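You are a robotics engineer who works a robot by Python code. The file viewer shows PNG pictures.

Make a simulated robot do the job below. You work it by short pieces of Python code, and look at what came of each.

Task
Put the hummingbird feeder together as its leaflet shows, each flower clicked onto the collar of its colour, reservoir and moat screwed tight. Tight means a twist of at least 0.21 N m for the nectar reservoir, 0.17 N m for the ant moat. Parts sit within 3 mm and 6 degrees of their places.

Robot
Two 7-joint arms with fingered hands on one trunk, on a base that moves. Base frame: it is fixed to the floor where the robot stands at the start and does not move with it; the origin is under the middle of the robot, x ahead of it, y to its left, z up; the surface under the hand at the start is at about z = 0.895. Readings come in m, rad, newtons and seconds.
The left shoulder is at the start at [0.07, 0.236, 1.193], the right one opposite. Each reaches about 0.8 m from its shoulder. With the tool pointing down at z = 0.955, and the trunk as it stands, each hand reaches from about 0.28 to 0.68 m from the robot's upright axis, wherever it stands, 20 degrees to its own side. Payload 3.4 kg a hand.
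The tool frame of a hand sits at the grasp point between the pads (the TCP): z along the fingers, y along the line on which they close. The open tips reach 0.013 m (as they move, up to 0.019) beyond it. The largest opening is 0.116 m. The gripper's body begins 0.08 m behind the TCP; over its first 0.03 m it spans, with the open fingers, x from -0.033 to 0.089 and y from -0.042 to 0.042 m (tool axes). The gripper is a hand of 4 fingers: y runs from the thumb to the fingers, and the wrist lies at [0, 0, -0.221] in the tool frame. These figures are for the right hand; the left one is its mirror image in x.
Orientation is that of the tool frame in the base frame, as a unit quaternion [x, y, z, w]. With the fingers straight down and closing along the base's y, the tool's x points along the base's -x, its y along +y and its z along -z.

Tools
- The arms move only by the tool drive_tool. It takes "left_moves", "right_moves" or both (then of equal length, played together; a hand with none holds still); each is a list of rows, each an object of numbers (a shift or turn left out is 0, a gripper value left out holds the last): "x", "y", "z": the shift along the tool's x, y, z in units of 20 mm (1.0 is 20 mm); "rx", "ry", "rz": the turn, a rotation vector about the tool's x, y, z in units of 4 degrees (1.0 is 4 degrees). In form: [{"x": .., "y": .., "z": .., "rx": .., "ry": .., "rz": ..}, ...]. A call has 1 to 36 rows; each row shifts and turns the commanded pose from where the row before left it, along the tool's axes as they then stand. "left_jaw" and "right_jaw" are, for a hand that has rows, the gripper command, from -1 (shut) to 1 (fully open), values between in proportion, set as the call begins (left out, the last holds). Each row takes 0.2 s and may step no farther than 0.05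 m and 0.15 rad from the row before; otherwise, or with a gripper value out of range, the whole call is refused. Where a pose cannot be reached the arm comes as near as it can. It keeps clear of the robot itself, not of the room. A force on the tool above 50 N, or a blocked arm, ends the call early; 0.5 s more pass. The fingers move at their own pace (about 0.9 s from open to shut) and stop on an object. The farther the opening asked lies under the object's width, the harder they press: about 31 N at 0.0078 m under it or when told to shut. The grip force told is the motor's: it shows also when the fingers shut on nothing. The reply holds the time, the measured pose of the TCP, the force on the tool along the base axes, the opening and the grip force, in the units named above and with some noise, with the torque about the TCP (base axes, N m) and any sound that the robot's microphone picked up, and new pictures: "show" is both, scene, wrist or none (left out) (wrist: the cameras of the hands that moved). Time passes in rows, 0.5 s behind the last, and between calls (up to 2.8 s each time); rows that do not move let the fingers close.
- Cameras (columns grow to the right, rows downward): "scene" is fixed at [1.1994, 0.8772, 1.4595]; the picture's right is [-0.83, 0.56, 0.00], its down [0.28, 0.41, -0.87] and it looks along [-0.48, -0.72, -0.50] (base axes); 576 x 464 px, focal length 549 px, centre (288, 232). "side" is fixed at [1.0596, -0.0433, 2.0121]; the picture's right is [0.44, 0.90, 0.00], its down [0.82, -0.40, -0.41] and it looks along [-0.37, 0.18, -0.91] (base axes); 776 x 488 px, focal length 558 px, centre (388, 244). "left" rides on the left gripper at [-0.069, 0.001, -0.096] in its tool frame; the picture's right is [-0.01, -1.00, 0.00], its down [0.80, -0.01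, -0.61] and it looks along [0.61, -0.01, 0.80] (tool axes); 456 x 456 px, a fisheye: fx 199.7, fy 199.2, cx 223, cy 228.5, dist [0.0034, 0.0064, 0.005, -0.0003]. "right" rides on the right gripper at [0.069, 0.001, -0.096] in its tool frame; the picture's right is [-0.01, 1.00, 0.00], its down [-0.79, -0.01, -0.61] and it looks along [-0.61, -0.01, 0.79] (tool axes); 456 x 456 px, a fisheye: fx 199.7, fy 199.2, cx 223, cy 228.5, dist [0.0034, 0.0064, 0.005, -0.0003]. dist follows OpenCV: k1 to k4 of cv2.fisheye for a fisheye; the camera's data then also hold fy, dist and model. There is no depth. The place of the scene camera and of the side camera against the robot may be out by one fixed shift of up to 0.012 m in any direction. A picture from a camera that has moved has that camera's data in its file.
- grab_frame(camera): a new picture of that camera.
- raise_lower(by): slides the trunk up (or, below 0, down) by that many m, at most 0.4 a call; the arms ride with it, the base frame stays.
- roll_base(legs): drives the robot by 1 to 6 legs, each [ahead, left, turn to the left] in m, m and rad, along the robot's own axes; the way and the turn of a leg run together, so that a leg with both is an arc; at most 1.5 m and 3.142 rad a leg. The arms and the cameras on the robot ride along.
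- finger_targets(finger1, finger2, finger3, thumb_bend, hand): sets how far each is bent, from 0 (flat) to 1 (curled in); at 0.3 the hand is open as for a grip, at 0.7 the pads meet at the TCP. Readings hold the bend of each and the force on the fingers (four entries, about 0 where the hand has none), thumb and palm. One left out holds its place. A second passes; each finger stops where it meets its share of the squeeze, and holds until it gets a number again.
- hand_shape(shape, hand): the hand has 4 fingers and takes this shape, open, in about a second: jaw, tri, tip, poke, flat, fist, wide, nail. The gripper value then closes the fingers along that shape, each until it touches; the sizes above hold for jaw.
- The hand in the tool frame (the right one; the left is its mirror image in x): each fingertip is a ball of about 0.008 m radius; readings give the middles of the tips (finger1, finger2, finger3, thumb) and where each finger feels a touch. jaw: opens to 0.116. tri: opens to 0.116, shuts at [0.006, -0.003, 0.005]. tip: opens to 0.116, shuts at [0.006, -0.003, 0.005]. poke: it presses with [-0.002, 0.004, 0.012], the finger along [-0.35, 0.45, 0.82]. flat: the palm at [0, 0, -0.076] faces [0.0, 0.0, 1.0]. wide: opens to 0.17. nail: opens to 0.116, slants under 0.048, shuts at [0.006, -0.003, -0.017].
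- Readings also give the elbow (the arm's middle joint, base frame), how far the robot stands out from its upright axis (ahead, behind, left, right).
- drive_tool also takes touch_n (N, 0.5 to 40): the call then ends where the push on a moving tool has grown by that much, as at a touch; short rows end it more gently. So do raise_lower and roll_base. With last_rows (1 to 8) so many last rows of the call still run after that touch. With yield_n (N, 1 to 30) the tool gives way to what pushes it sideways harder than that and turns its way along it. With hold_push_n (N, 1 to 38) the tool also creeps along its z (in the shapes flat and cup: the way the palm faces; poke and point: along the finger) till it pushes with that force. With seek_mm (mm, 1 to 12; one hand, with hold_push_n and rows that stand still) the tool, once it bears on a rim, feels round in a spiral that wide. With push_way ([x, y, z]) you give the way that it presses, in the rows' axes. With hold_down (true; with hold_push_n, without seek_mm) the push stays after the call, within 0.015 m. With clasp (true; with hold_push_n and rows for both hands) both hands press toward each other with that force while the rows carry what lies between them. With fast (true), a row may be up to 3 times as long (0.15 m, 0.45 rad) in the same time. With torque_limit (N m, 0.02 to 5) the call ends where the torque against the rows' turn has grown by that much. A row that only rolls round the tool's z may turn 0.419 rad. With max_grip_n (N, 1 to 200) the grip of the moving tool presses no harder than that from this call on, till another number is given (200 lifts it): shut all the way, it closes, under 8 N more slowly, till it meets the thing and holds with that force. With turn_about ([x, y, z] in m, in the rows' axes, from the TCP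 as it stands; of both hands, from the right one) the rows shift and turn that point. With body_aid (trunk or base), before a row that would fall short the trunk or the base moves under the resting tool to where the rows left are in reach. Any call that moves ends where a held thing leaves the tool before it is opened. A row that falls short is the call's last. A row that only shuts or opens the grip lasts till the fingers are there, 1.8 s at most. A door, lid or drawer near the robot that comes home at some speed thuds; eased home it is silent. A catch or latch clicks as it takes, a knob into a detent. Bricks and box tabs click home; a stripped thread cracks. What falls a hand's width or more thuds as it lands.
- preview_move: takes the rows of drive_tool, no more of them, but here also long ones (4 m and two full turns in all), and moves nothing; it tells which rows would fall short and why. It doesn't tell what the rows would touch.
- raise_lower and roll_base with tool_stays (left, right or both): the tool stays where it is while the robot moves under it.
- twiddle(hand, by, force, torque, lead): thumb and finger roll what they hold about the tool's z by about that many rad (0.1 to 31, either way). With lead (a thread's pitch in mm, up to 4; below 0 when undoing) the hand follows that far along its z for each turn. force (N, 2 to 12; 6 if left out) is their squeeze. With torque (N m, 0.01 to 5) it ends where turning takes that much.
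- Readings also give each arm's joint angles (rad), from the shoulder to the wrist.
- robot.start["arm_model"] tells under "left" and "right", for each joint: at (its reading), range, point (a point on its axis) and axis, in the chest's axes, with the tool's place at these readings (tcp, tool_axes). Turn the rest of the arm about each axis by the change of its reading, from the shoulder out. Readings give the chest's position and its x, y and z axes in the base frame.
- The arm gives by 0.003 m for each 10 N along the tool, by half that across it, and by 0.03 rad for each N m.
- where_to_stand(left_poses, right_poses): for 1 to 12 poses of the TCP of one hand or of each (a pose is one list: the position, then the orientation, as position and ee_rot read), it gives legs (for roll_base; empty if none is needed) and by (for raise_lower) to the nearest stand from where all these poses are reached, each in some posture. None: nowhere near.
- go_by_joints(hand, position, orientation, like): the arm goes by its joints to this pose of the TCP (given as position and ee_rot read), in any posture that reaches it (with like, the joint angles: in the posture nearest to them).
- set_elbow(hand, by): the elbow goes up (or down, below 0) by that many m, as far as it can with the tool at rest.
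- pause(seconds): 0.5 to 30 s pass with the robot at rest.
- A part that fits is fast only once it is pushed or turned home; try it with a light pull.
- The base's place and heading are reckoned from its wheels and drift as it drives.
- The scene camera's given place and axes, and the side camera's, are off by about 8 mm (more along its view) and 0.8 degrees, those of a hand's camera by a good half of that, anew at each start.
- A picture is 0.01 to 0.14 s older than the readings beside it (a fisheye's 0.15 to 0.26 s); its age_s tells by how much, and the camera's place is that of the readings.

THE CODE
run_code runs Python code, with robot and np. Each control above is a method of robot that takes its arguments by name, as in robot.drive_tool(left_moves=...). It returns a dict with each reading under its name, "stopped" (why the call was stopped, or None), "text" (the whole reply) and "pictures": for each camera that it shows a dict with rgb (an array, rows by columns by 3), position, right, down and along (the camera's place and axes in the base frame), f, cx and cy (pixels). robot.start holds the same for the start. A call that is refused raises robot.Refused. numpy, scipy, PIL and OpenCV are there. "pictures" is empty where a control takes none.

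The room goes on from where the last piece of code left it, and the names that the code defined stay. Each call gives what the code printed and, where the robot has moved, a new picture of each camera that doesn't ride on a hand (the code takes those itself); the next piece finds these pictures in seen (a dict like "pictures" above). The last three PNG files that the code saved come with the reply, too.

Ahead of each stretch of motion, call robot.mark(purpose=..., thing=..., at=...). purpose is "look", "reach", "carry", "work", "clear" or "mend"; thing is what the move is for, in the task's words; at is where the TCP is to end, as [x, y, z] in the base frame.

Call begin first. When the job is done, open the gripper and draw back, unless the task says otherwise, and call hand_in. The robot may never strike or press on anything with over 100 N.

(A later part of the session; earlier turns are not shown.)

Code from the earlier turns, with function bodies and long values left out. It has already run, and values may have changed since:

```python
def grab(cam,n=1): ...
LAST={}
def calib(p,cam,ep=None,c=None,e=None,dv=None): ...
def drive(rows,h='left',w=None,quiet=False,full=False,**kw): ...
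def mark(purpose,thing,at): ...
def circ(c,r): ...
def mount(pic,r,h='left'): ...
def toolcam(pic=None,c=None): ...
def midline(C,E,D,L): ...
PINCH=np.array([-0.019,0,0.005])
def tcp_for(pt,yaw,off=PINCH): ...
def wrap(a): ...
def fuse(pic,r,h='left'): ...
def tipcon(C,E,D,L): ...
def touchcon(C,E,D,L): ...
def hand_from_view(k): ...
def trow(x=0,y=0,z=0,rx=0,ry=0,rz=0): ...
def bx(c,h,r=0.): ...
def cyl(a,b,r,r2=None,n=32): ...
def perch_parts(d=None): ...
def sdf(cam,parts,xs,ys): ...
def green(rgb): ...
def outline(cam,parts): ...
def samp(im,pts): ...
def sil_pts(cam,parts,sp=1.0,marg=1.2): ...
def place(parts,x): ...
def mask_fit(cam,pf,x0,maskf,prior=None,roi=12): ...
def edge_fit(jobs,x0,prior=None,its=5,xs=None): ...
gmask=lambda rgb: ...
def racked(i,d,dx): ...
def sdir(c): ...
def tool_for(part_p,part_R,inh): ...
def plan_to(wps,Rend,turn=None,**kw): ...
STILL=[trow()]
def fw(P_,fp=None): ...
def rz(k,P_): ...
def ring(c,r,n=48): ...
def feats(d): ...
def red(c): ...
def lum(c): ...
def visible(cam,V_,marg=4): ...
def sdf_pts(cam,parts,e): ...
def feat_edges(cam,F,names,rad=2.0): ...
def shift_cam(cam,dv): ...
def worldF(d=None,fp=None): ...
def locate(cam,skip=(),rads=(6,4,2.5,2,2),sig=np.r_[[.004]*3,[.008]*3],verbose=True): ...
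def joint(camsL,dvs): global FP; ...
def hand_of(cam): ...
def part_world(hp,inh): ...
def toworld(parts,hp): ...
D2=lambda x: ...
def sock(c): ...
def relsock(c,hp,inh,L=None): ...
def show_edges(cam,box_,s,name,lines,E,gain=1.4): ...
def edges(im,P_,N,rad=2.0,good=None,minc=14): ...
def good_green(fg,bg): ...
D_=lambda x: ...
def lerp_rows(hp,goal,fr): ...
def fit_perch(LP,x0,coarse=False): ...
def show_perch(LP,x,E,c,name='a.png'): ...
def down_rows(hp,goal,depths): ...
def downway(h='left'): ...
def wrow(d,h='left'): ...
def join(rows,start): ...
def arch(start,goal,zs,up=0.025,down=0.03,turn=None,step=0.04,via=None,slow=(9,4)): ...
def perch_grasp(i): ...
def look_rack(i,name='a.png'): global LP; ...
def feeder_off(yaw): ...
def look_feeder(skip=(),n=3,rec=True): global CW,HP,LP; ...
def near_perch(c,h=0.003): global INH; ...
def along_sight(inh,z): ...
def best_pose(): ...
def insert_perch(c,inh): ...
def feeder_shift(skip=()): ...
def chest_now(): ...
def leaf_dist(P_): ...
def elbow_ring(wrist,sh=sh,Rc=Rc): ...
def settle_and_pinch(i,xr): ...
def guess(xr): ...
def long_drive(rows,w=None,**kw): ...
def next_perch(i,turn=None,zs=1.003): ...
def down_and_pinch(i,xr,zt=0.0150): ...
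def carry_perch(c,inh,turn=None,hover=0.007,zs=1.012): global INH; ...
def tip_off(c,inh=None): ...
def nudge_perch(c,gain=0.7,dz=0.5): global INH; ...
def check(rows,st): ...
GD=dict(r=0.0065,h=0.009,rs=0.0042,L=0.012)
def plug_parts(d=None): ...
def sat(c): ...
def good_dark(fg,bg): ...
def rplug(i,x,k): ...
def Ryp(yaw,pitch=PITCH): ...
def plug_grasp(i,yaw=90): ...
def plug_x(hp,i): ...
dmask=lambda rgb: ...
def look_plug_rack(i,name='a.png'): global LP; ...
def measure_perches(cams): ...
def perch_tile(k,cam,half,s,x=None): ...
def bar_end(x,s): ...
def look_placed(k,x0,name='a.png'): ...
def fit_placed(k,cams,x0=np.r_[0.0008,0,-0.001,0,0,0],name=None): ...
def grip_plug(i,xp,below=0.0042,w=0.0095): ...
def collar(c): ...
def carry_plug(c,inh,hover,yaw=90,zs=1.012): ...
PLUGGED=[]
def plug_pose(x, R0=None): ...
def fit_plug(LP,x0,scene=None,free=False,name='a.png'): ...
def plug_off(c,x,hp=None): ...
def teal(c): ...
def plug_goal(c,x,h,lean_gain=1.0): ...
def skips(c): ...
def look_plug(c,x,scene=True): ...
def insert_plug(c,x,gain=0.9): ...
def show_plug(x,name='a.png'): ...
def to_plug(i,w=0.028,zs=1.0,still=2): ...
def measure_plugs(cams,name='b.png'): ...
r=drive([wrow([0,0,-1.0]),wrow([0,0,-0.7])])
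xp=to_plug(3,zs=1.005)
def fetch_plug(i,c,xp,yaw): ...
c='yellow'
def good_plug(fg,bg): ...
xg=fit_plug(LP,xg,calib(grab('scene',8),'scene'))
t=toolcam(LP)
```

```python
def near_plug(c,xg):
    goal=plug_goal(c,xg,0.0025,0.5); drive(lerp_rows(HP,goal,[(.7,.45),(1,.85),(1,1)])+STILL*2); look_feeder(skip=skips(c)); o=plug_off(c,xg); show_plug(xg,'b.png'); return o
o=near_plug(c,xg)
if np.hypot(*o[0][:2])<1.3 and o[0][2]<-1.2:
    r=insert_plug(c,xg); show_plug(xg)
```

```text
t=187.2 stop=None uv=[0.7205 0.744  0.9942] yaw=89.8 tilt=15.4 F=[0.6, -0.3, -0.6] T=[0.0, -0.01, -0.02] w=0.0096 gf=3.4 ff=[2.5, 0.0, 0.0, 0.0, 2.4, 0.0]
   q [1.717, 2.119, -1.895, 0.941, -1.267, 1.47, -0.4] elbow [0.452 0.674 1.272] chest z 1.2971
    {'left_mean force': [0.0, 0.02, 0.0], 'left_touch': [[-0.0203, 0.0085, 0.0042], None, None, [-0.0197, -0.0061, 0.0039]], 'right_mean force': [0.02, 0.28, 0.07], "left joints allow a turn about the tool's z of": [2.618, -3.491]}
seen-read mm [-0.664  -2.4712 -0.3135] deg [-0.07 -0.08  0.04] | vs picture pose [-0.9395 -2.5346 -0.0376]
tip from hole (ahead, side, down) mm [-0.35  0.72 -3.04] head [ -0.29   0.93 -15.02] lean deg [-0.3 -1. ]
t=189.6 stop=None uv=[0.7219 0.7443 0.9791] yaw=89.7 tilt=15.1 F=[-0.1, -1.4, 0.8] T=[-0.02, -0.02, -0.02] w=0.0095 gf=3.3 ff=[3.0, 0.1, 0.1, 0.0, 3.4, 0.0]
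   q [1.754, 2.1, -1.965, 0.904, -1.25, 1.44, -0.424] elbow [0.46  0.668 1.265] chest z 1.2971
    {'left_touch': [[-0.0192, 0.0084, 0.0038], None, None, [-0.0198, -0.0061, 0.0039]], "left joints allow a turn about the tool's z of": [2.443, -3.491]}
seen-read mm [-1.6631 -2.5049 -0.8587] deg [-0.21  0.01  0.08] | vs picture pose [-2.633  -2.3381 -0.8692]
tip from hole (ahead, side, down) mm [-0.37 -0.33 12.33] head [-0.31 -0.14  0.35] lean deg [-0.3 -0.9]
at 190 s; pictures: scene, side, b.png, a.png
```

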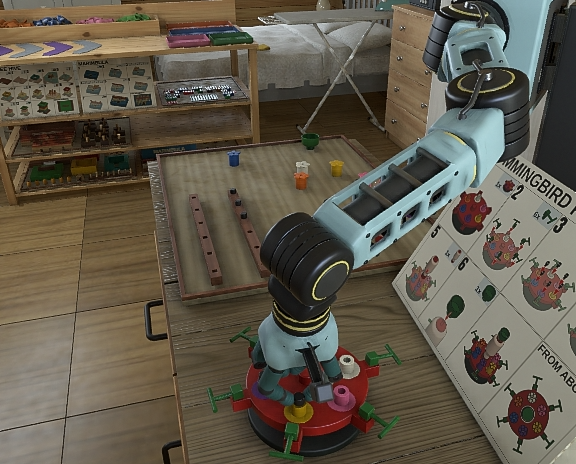

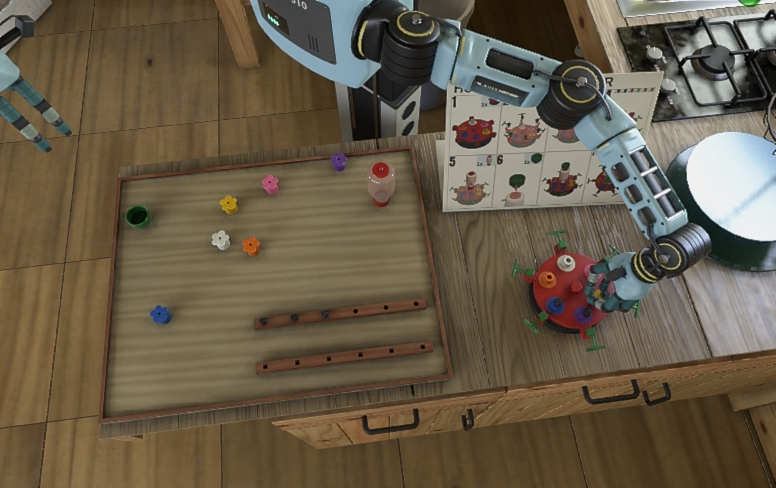

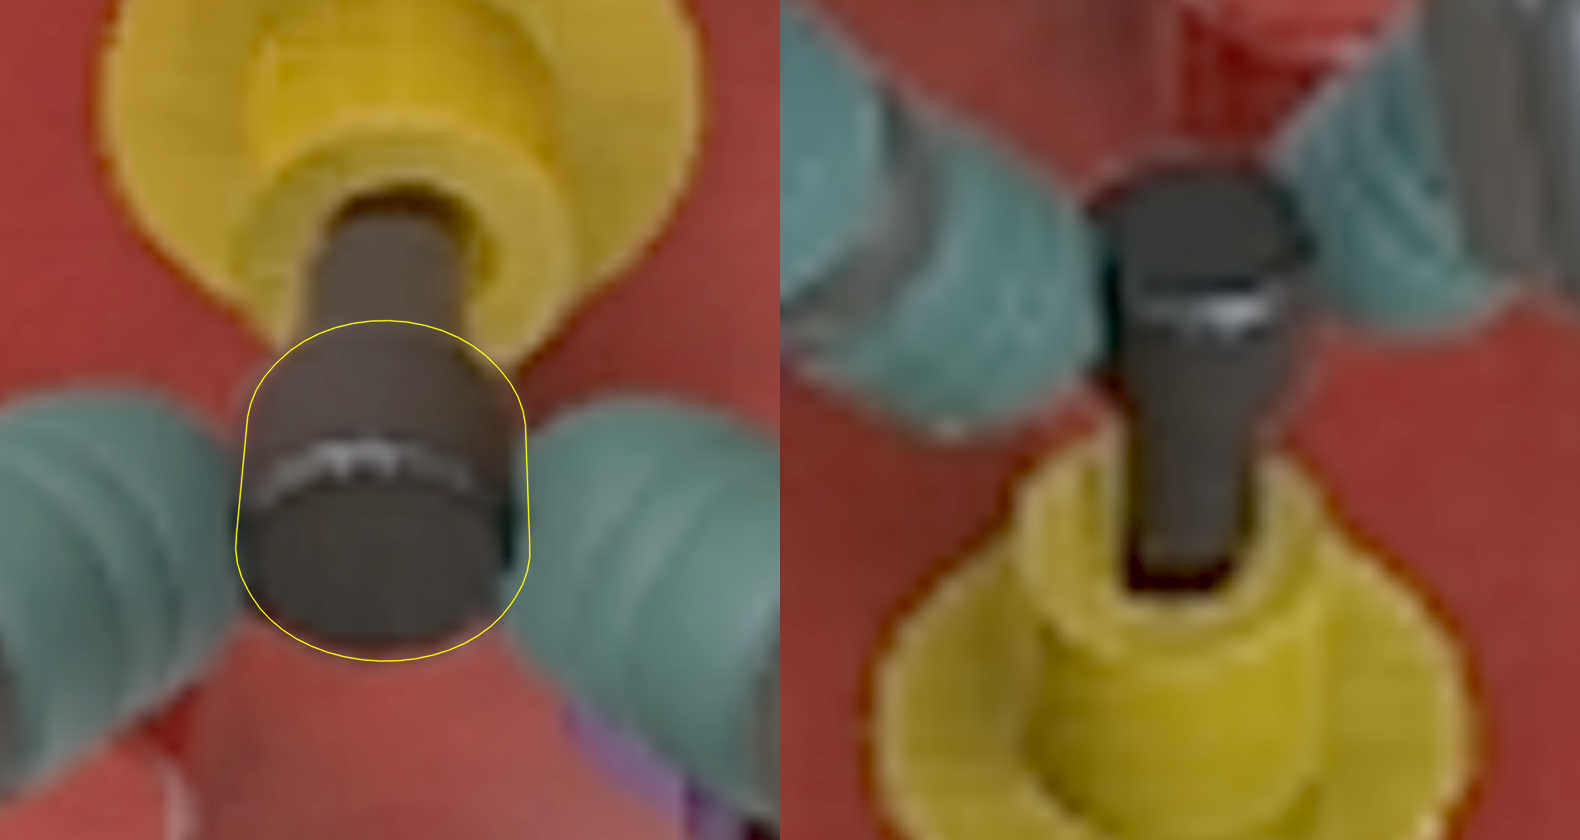

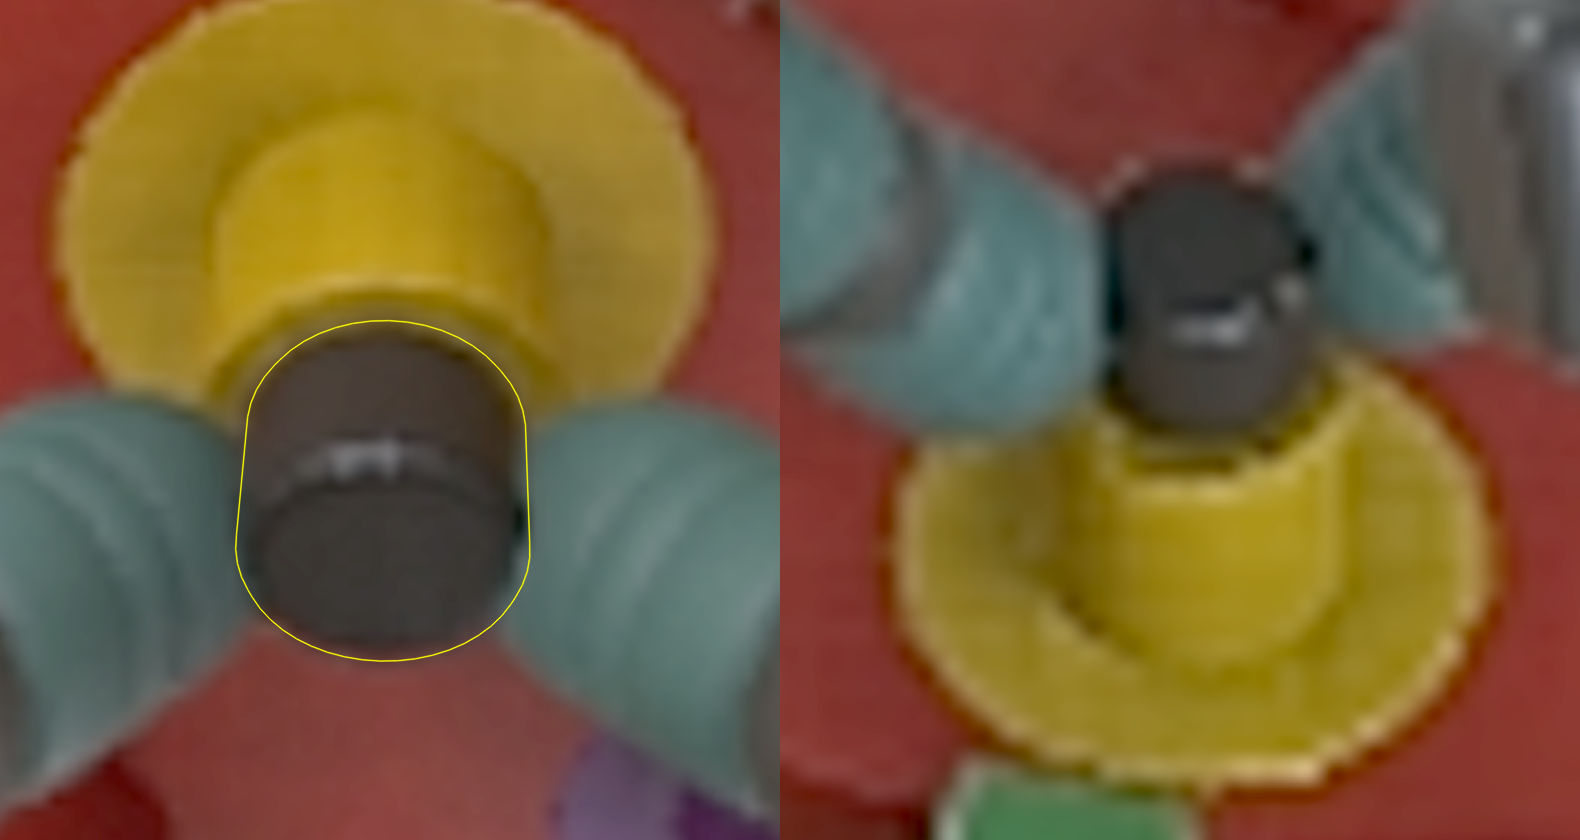

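```python
PLUGGED.append(c)
xp=to_plug(2,zs=1.005)
measure_plugs([calib(grab('scene',6),'scene'),calib(grab('side',6),'side')])
```

```text
26 rows
t=195.7 stop=None uv=[0.6817 0.19   0.9557] yaw=90.2 tilt=15.2 F=[0.3, 0.8, -0.2] T=[0.0, 0.02, 0.0] w=0.0288 gf=0.0 ff=[0.0, 0.0, 0.0, 0.0, 0.0, 0.1]
   q [1.503, 1.314, -1.887, 1.873, -1.649, 0.951, 1.375] elbow [0.605 0.524 1.281] chest z 1.2966
    {'left_mean force': [-0.39, -0.16, 0.18], 'right_mean force': [-0.12, -0.02, 0.14], "left joints allow a turn about the tool's z of": [4.363, -1.571]}
expected [-25.1   3.   26.5] seen [-23.91   3.43  28.28] 0.05 56
blue head underside (mm, down +) [0.44 0.03 0.01] [38, 26]
purple head underside (mm, down +) [-0.62  0.04  0.45] [41, 26]
yellow head underside (mm, down +) [0.52 0.41 0.49] [44, 26]
at 196 s; pictures: scene, side, a.png, b.png
```

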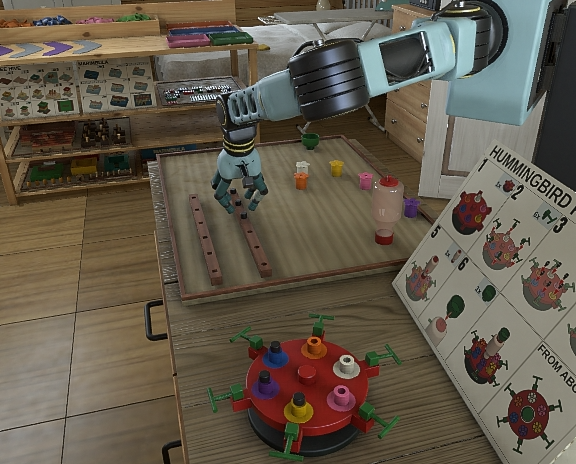

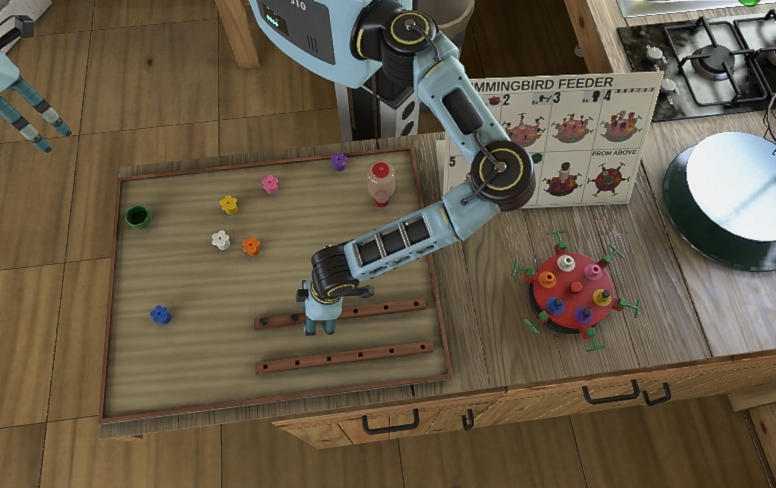

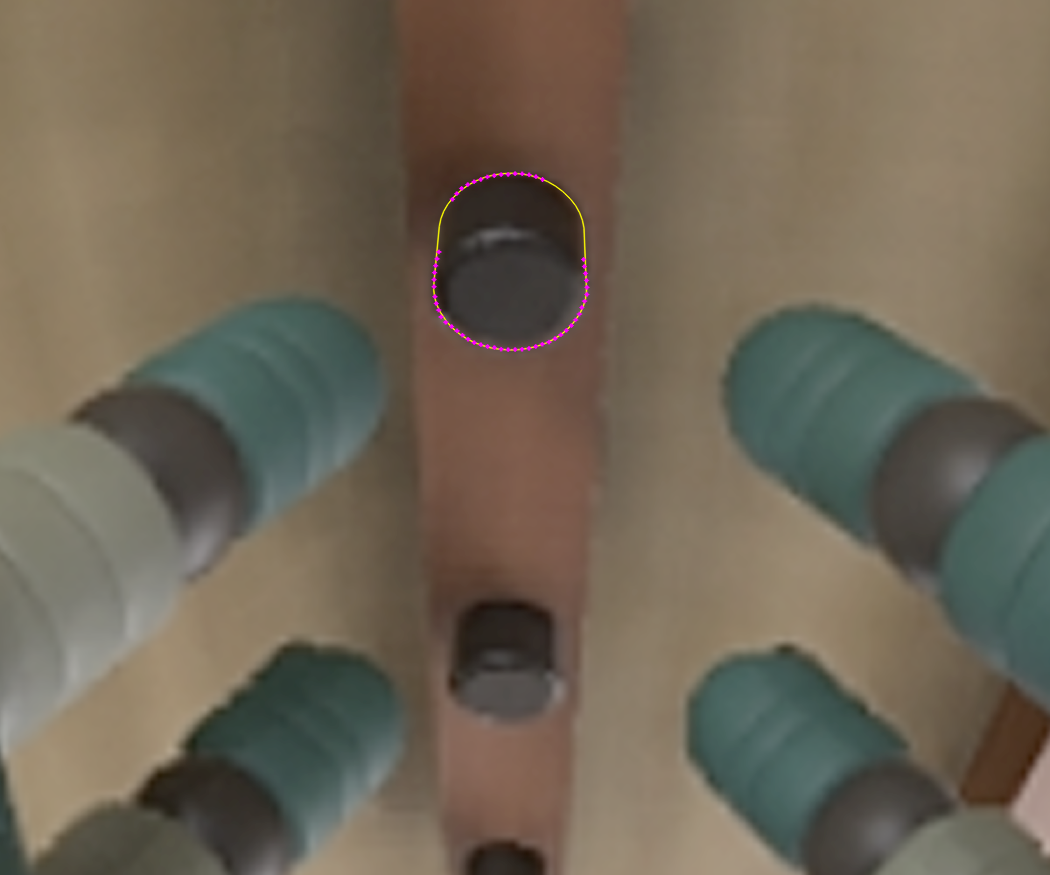

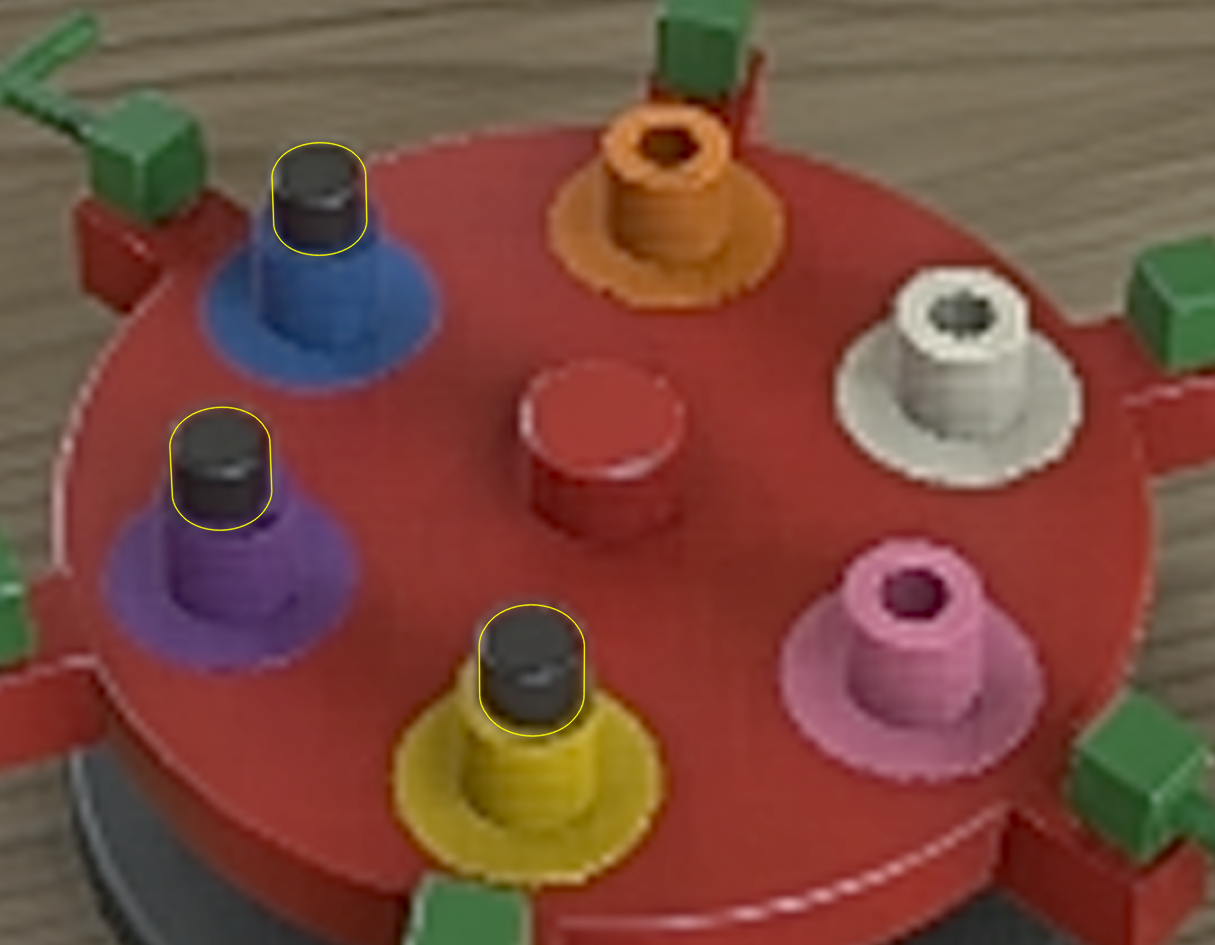

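```python
for c_ in('yellow','pink','white','orange'):
    for yw in(30,45,60,90):
        R=Ryp(yw); p=collar(c_)+[0,0,0.006]-R.apply(PINCH); print(c_,yw,elbow_ring(p+R.apply([0,0,-0.221])))
```

```text
yellow 30 -40: z1.19 j2 2.03 d0.16 | -20: z1.22 j2 1.98 d0.17 | 0: z1.25 j2 1.92 d0.18 | 15: z1.27 j2 1.87 d0.20 | 30: z1.29 j2 1.83 d0.22 | 50: z1.31 j2 1.76 d0.25
yellow 45 -40: z1.19 j2 2.03 d0.16 | -20: z1.22 j2 1.99 d0.17 | 0: z1.25 j2 1.93 d0.18 | 15: z1.27 j2 1.89 d0.20 | 30: z1.29 j2 1.84 d0.22 | 50: z1.31 j2 1.78 d0.24
yellow 60 -40: z1.19 j2 2.05 d0.15 | -20: z1.22 j2 2.01 d0.16 | 0: z1.25 j2 1.96 d0.18 | 15: z1.27 j2 1.92 d0.19 | 30: z1.29 j2 1.87 d0.21 | 50: z1.31 j2 1.80 d0.24
yellow 90 -40: z1.18 j2 2.13 d0.13 | -20: z1.21 j2 2.09 d0.14 | 0: z1.25 j2 2.04 d0.16 | 15: z1.27 j2 2.00 d0.18 | 30: z1.30 j2 1.95 d0.20 | 50: z1.32 j2 1.88 d0.24
pink 30 -40: z1.16 j2 2.27 d0.09 | -20: z1.20 j2 2.22 d0.10 | 0: z1.25 j2 2.17 d0.13 | 15: z1.28 j2 2.12 d0.16 | 30: z1.31 j2 2.06 d0.19 | 50: z1.35 j2 1.99 d0.24
pink 45 -40: z1.16 j2 2.27 d0.09 | -20: z1.20 j2 2.23 d0.10 | 0: z1.25 j2 2.18 d0.13 | 15: z1.28 j2 2.13 d0.16 | 30: z1.31 j2 2.08 d0.19 | 50: z1.35 j2 2.01 d0.24
pink 60 -40: z1.16 j2 2.29 d0.09 | -20: z1.20 j2 2.25 d0.09 | 0: z1.25 j2 2.20 d0.12 | 15: z1.28 j2 2.16 d0.15 | 30: z1.31 j2 2.10 d0.19 | 50: z1.35 j2 2.03 d0.23
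pink 90 -40: z1.16 j2 2.35 d0.07 | -20: z1.20 j2 2.32 d0.08 | 0: z1.25 j2 2.27 d0.11 | 15: z1.28 j2 2.22 d0.14 | 30: z1.32 j2 2.17 d0.18 | 50: z1.35 j2 2.09 d0.23
white 30 -40: z1.14 j2 2.43 d0.05 | -20: z1.19 j2 2.37 d0.06 | 0: z1.25 j2 2.30 d0.11 | 15: z1.29 j2 2.25 d0.15 | 30: z1.33 j2 2.19 d0.20 | 50: z1.38 j2 2.12 d0.25
white 45 -40: z1.14 j2 2.44 d0.04 | -20: z1.19 j2 2.39 d0.06 | 0: z1.25 j2 2.32 d0.10 | 15: z1.29 j2 2.26 d0.15 | 30: z1.33 j2 2.21 d0.19 | 50: z1.38 j2 2.13 d0.25
white 60 -40: z1.14 j2 2.46 d0.04 | -20: z1.19 j2 2.41 d0.05 | 0: z1.25 j2 2.35 d0.10 | 15: z1.29 j2 2.29 d0.14 | 30: z1.33 j2 2.23 d0.19 | 50: z1.38 j2 2.15 d0.25
white 90 -40: z1.13 j2 2.52 d0.02 | -20: z1.19 j2 2.48 d0.04 | 0: z1.25 j2 2.42 d0.09 | 15: z1.29 j2 2.36 d0.14 | 30: z1.34 j2 2.30 d0.19 | 50: z1.38 j2 2.21 d0.24
orange 30 -40: z1.13 j2 2.38 d0.06 | -20: z1.19 j2 2.29 d0.08 | 0: z1.25 j2 2.20 d0.12 | 15: z1.29 j2 2.14 d0.17 | 30: z1.34 j2 2.09 d0.21 | 50: z1.38 j2 2.04 d0.27
orange 45 -40: z1.13 j2 2.39 d0.06 | -20: z1.19 j2 2.31 d0.08 | 0: z1.25 j2 2.23 d0.12 | 15: z1.29 j2 2.16 d0.16 | 30: z1.34 j2 2.11 d0.21 | 50: z1.38 j2 2.06 d0.27
orange 60 -40: z1.13 j2 2.41 d0.05 | -20: z1.19 j2 2.34 d0.07 | 0: z1.25 j2 2.26 d0.11 | 15: z1.29 j2 2.19 d0.16 | 30: z1.34 j2 2.14 d0.20 | 50: z1.38 j2 2.08 d0.26
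orange 90 -40: z1.13 j2 2.48 d0.04 | -20: z1.18 j2 2.41 d0.05 | 0: z1.25 j2 2.33 d0.10 | 15: z1.30 j2 2.27 d0.15 | 30: z1.34 j2 2.21 d0.20 | 50: z1.39 j2 2.14 d0.26
at 196 s; pictures: none, as the robot has not moved
```

```python
def fetch_plug(i,c,xp,yaw):
    xp=grip_plug(i,xp,w=0.0068)
    assert 3<LAST['left_finger forces'][0]<16 and 3<LAST['left_finger forces'][4]<16
    carry_plug(c,xp,0.021,yaw=yaw)
    look_feeder(skip=skips(c)); xg=fit_plug(LP,np.r_[xp[:3]-[0.0008,0,0.0005],0,0],calib(grab('scene',8),'scene')); plug_off(c,xg)
    return xg
c='pink'; xg=fetch_plug(2,c,xp,55)
```

```text
t=196.7 stop=None uv=[0.6768 0.1891 0.9376] yaw=90.2 tilt=15.2 F=[0.3, 0.6, 0.3] T=[0.01, -0.02, 0.0] w=0.0288 gf=0.0 ff=[0.1, 0.0, 0.0, 0.1, 0.0, 0.1]
   q [1.463, 1.29, -1.901, 1.862, -1.681, 0.904, 1.4] elbow [0.605 0.519 1.275] chest z 1.2966
    {"left joints allow a turn about the tool's z of": [4.363, -1.571]}
t=198.4 stop=None uv=[0.6768 0.1889 0.9385] yaw=90.2 tilt=15.2 F=[0.3, -0.6, 1.7] T=[0.03, -0.02, -0.01] w=0.0125 gf=10.6 ff=[7.3, 0.0, 0.0, 0.0, 6.9, 0.0]
   q [1.464, 1.29, -1.901, 1.862, -1.681, 0.904, 1.4] elbow [0.605 0.519 1.275] chest z 1.2966
    {'left_mean force': [-0.1, -0.02, 0.69], 'left_touch': [[-0.0204, 0.0069, 0.0045], None, None, [-0.0197, -0.0091, 0.0036]], 'right_mean force': [0.01, 0.06, -0.04], "left joints allow a turn about the tool's z of": [4.363, -1.571]}
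[[-0.019, 0.011, 0.0037], [0.0189, 0.0065, 0.0019], [0.0186, -0.0053, 0.0028], [-0.0179, -0.0136, 0.0044]] [0.68, 0.72, 0.71, 0.65]
expected [-21.4  -1.8   9.4] seen [-20.96  -1.84   9.56] 0.055 27
25 rows
t=203.5 stop=None uv=[0.6543 0.7447 0.9988] yaw=55.0 tilt=15.1 F=[-0.3, 0.9, 0.7] T=[-0.01, 0.01, -0.06] w=0.011 gf=16.6 ff=[14.0, 0.1, 0.0, 0.0, 14.0, 0.1]
   q [1.625, 2.286, -1.841, 1.208, -1.358, 1.55, -0.899] elbow [0.408 0.685 1.279] chest z 1.2972
    {'left_mean force': [-0.42, -0.03, 0.43], 'left_touch': [[-0.0197, 0.0048, 0.0035], None, None, [-0.0187, -0.0078, 0.0033]], 'right_mean force': [0.27, 0.14, 0.14], "left joints allow a turn about the tool's z of": [2.094, -4.014]}
seen-read mm [-1.6719 -2.4711  0.2936] deg [-0.31  0.15 -0.03] | vs picture pose [-2.2703 -2.2464  0.8438]
plug [-21.86  -1.9    9.64] [ 1.8 -1. ] [ 0.02  0.11 -0.21] med 0.09 [42, 29] sd [0.3  0.06 0.61] [0.4 0.9]
tip from hole (ahead, side, down) mm [ 0.13 -1.5  -9.43] head [  0.25  -1.16 -21.41] lean deg [-0.6 -1.6]
at 204 s; pictures: scene, side, a.png
```

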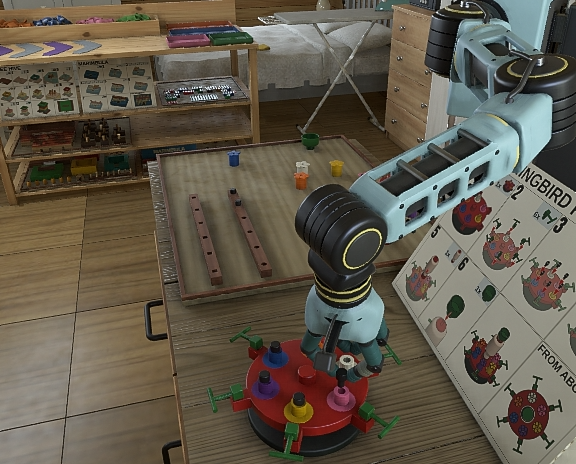

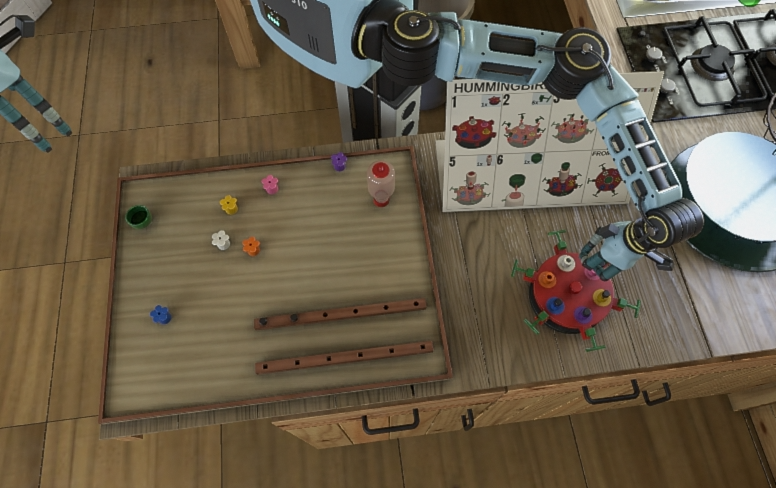

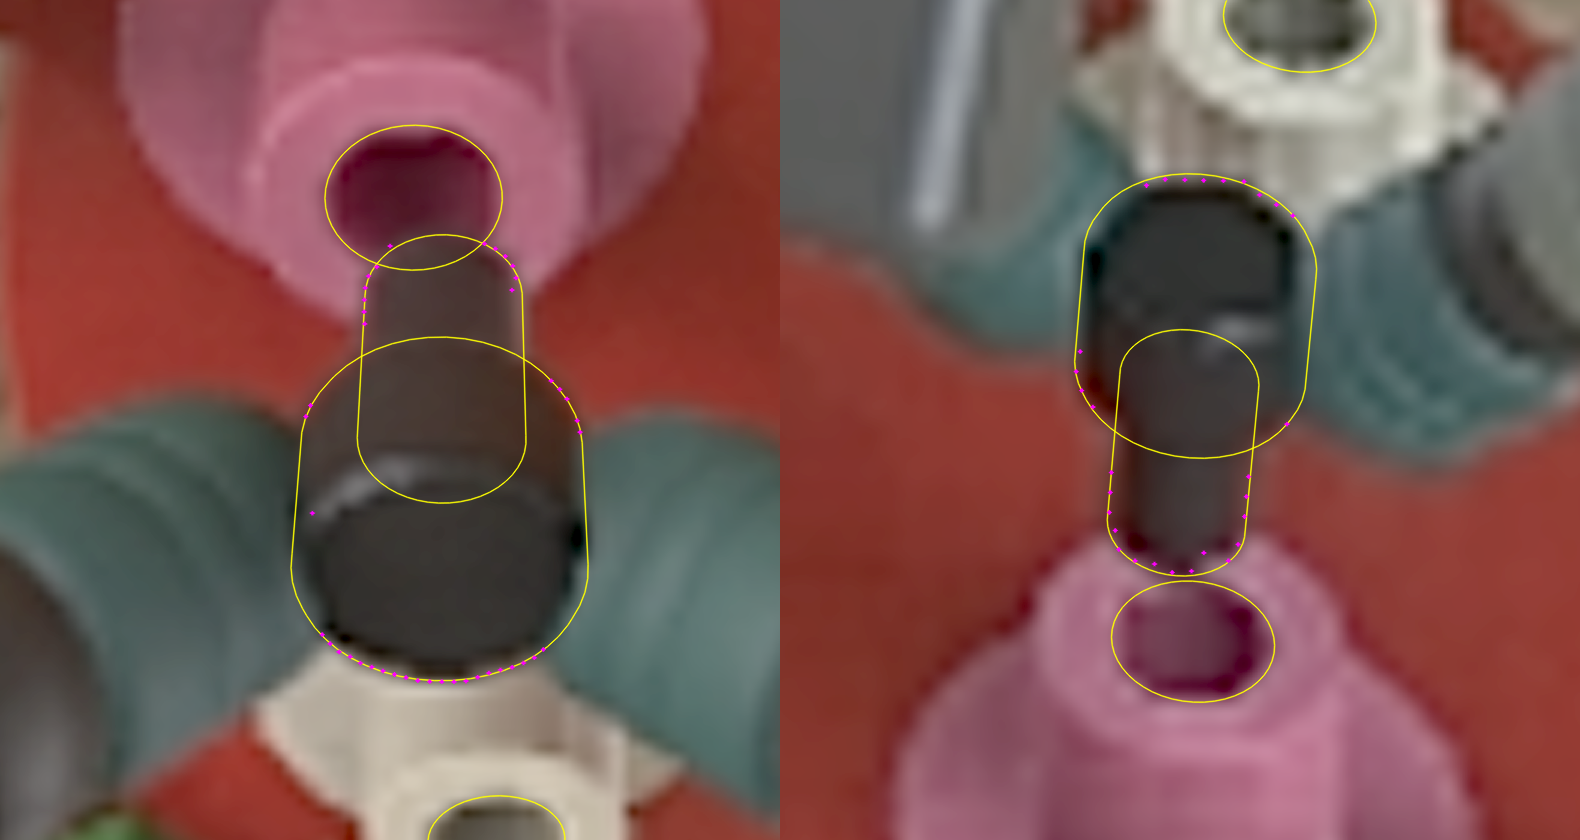

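```python
o=near_plug(c,xg)
if np.hypot(*o[0][:2])<1.3 and o[0][2]<-1.2:
    r=insert_plug(c,xg); show_plug(xg)
```

```text
t=204.9 stop=None uv=[0.6526 0.7456 0.9904] yaw=55.3 tilt=15.4 F=[-0.2, -0.6, 0.4] T=[0.0, -0.04, 0.0] w=0.0101 gf=14.1 ff=[13.1, 0.0, 0.0, 0.1, 13.5, 0.1]
   q [1.634, 2.267, -1.871, 1.18, -1.356, 1.545, -0.906] elbow [0.41  0.687 1.281] chest z 1.2972
    {'left_mean force': [-0.08, 0.24, 0.17], 'left_touch': [[-0.0199, 0.0042, 0.004], None, None, [-0.0195, -0.008, 0.0028]], 'right_mean force': [0.0, -0.09, 0.22], "left joints allow a turn about the tool's z of": [2.094, -4.014]}
seen-read mm [-2.0424 -2.1244 -0.3883] deg [-0.32  0.03  0.07] | vs picture pose [-2.985  -2.3964 -0.5196]
tip from hole (ahead, side, down) mm [-0.16  1.33 -0.91] head [ -0.1    1.49 -12.89] lean deg [-0.3 -0.7]
at 205 s; pictures: scene, side, b.png
```

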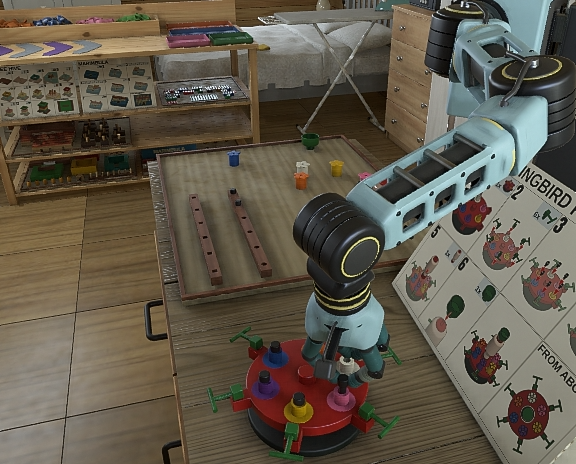

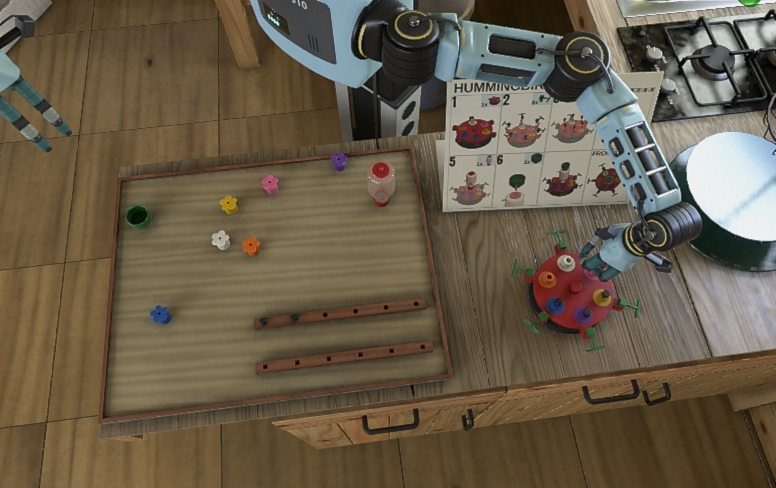

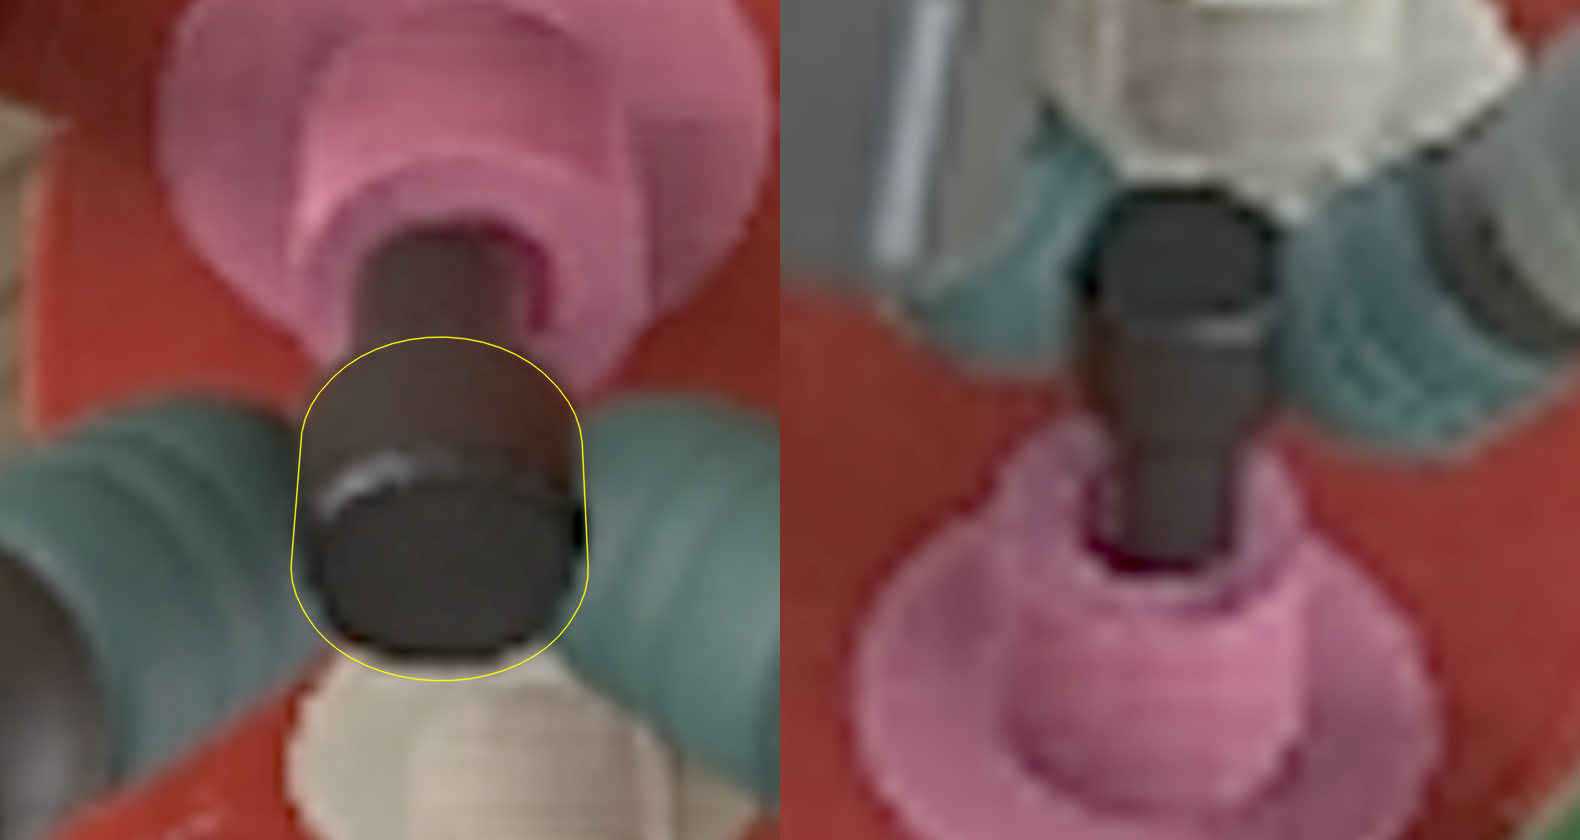

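```python
xg=fit_plug(LP,np.r_[xg[:3]+[0.0,0.0002,0.0005],xg[3:]],calib(grab('scene',8),'scene'),name='b.png'); o=plug_off(c,xg)
```

```text
plug [-22.54  -1.82   9.56] [ 0.4 -3.2] [ 0.24  0.03 -0.14] med 0.133 [56, 30] sd [0.24 0.06 0.5 ] [0.5 0.8]
tip from hole (ahead, side, down) mm [-1.28  1.69 -0.82] head [ -0.78   1.57 -12.79] lean deg [-2.4  0.6]
at 205 s; pictures: b.png
```

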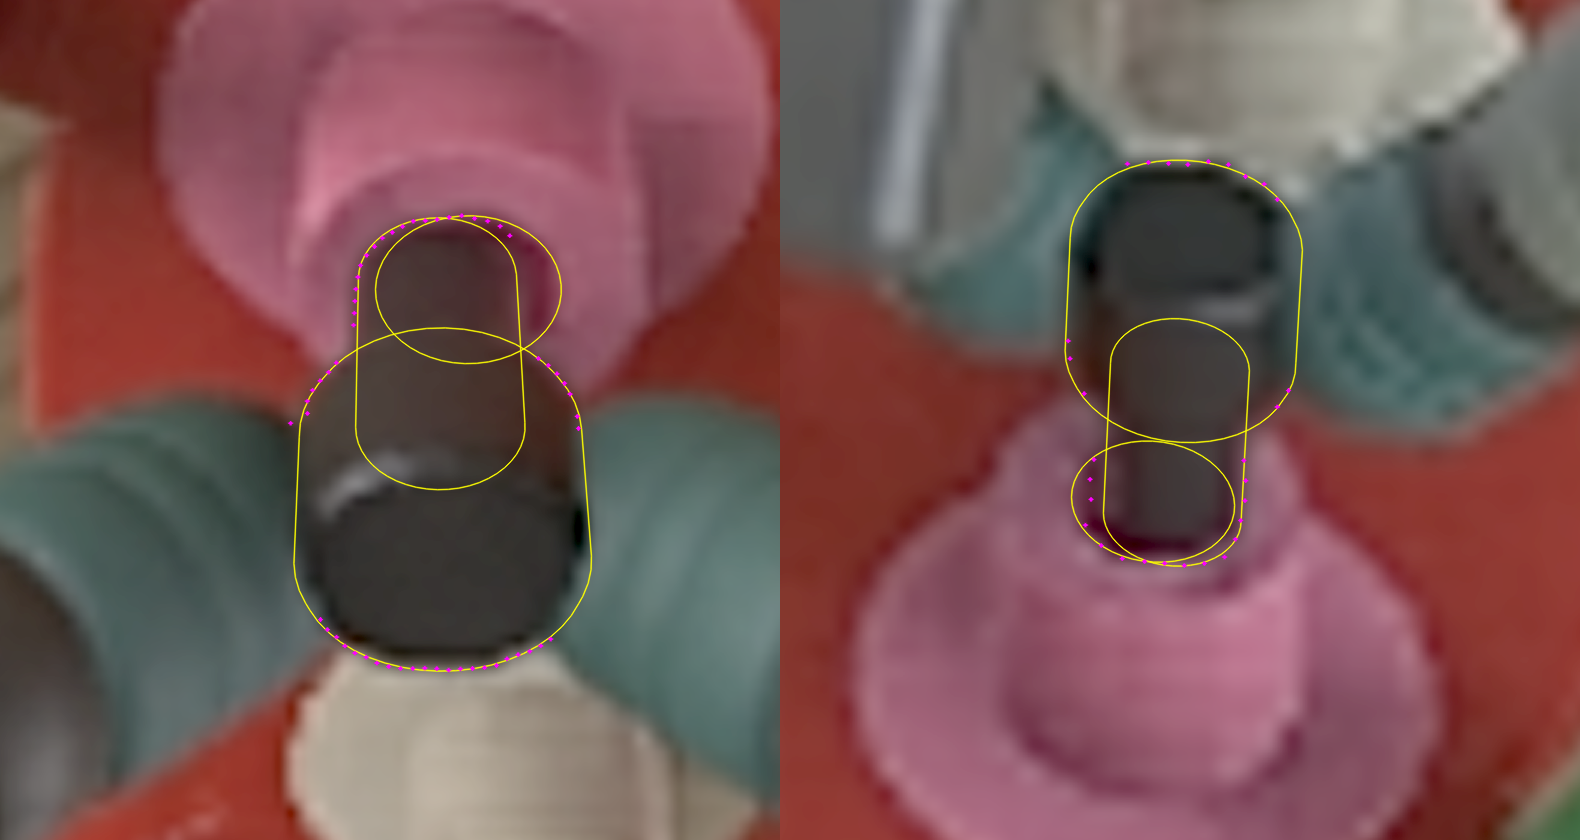

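```python
xg=np.r_[-0.0221,-0.00185,0.0102,np.radians([1.4,-1.2]),0,0,0]; o=plug_off(c,xg)
goal=plug_goal(c,xg,-GD['L'],0.0); d=goal[0]-HP[0]; goal=(HP[0]+d*[.9,.9,1],goal[1]); h0=-d[2]*1000; print(h0)
mark('work','plug',goal[0]); r=drive(down_rows(HP,goal,[h0+0.2,h0+0.1,h0-1.2,h0-2.7,h0-4.5,5.5,3.2,1.6,0.7])+STILL,touch_n=3)
look_feeder(skip=skips(c),rec=False); plug_off(c,xg); show_plug(xg)
```

```text
tip from hole (ahead, side, down) mm [-0.27  1.48 -0.3 ] head [ -0.18   1.55 -12.29] lean deg [-0.5 -0.4]
12.28709871694711
t=207.1 stop=None uv=[0.6537 0.745  0.9813] yaw=55.3 tilt=15.6 F=[-2.3, -1.8, -0.1] T=[-0.01, 0.03, 0.0] w=0.0101 gf=14.7 ff=[14.1, 0.1, 0.0, 0.1, 13.9, 0.0]
   q [1.651, 2.251, -1.909, 1.161, -1.353, 1.522, -0.915] elbow [0.415 0.682 1.272] chest z 1.2972
    {'left_touch': [[-0.0206, 0.0058, 0.004], None, None, [-0.0198, -0.0086, 0.0034]], "left joints allow a turn about the tool's z of": [2.094, -4.014]}
seen-read mm [-1.0915 -2.0316 -0.6678] deg [-0.37  0.03  0.03] | vs picture pose [-1.7064 -1.5978 -0.499 ]
tip from hole (ahead, side, down) mm [-0.21 -0.59  9.41] head [-0.14 -0.51 -2.58] lean deg [-0.4 -0.4]
at 207 s; pictures: scene, side, a.png
```

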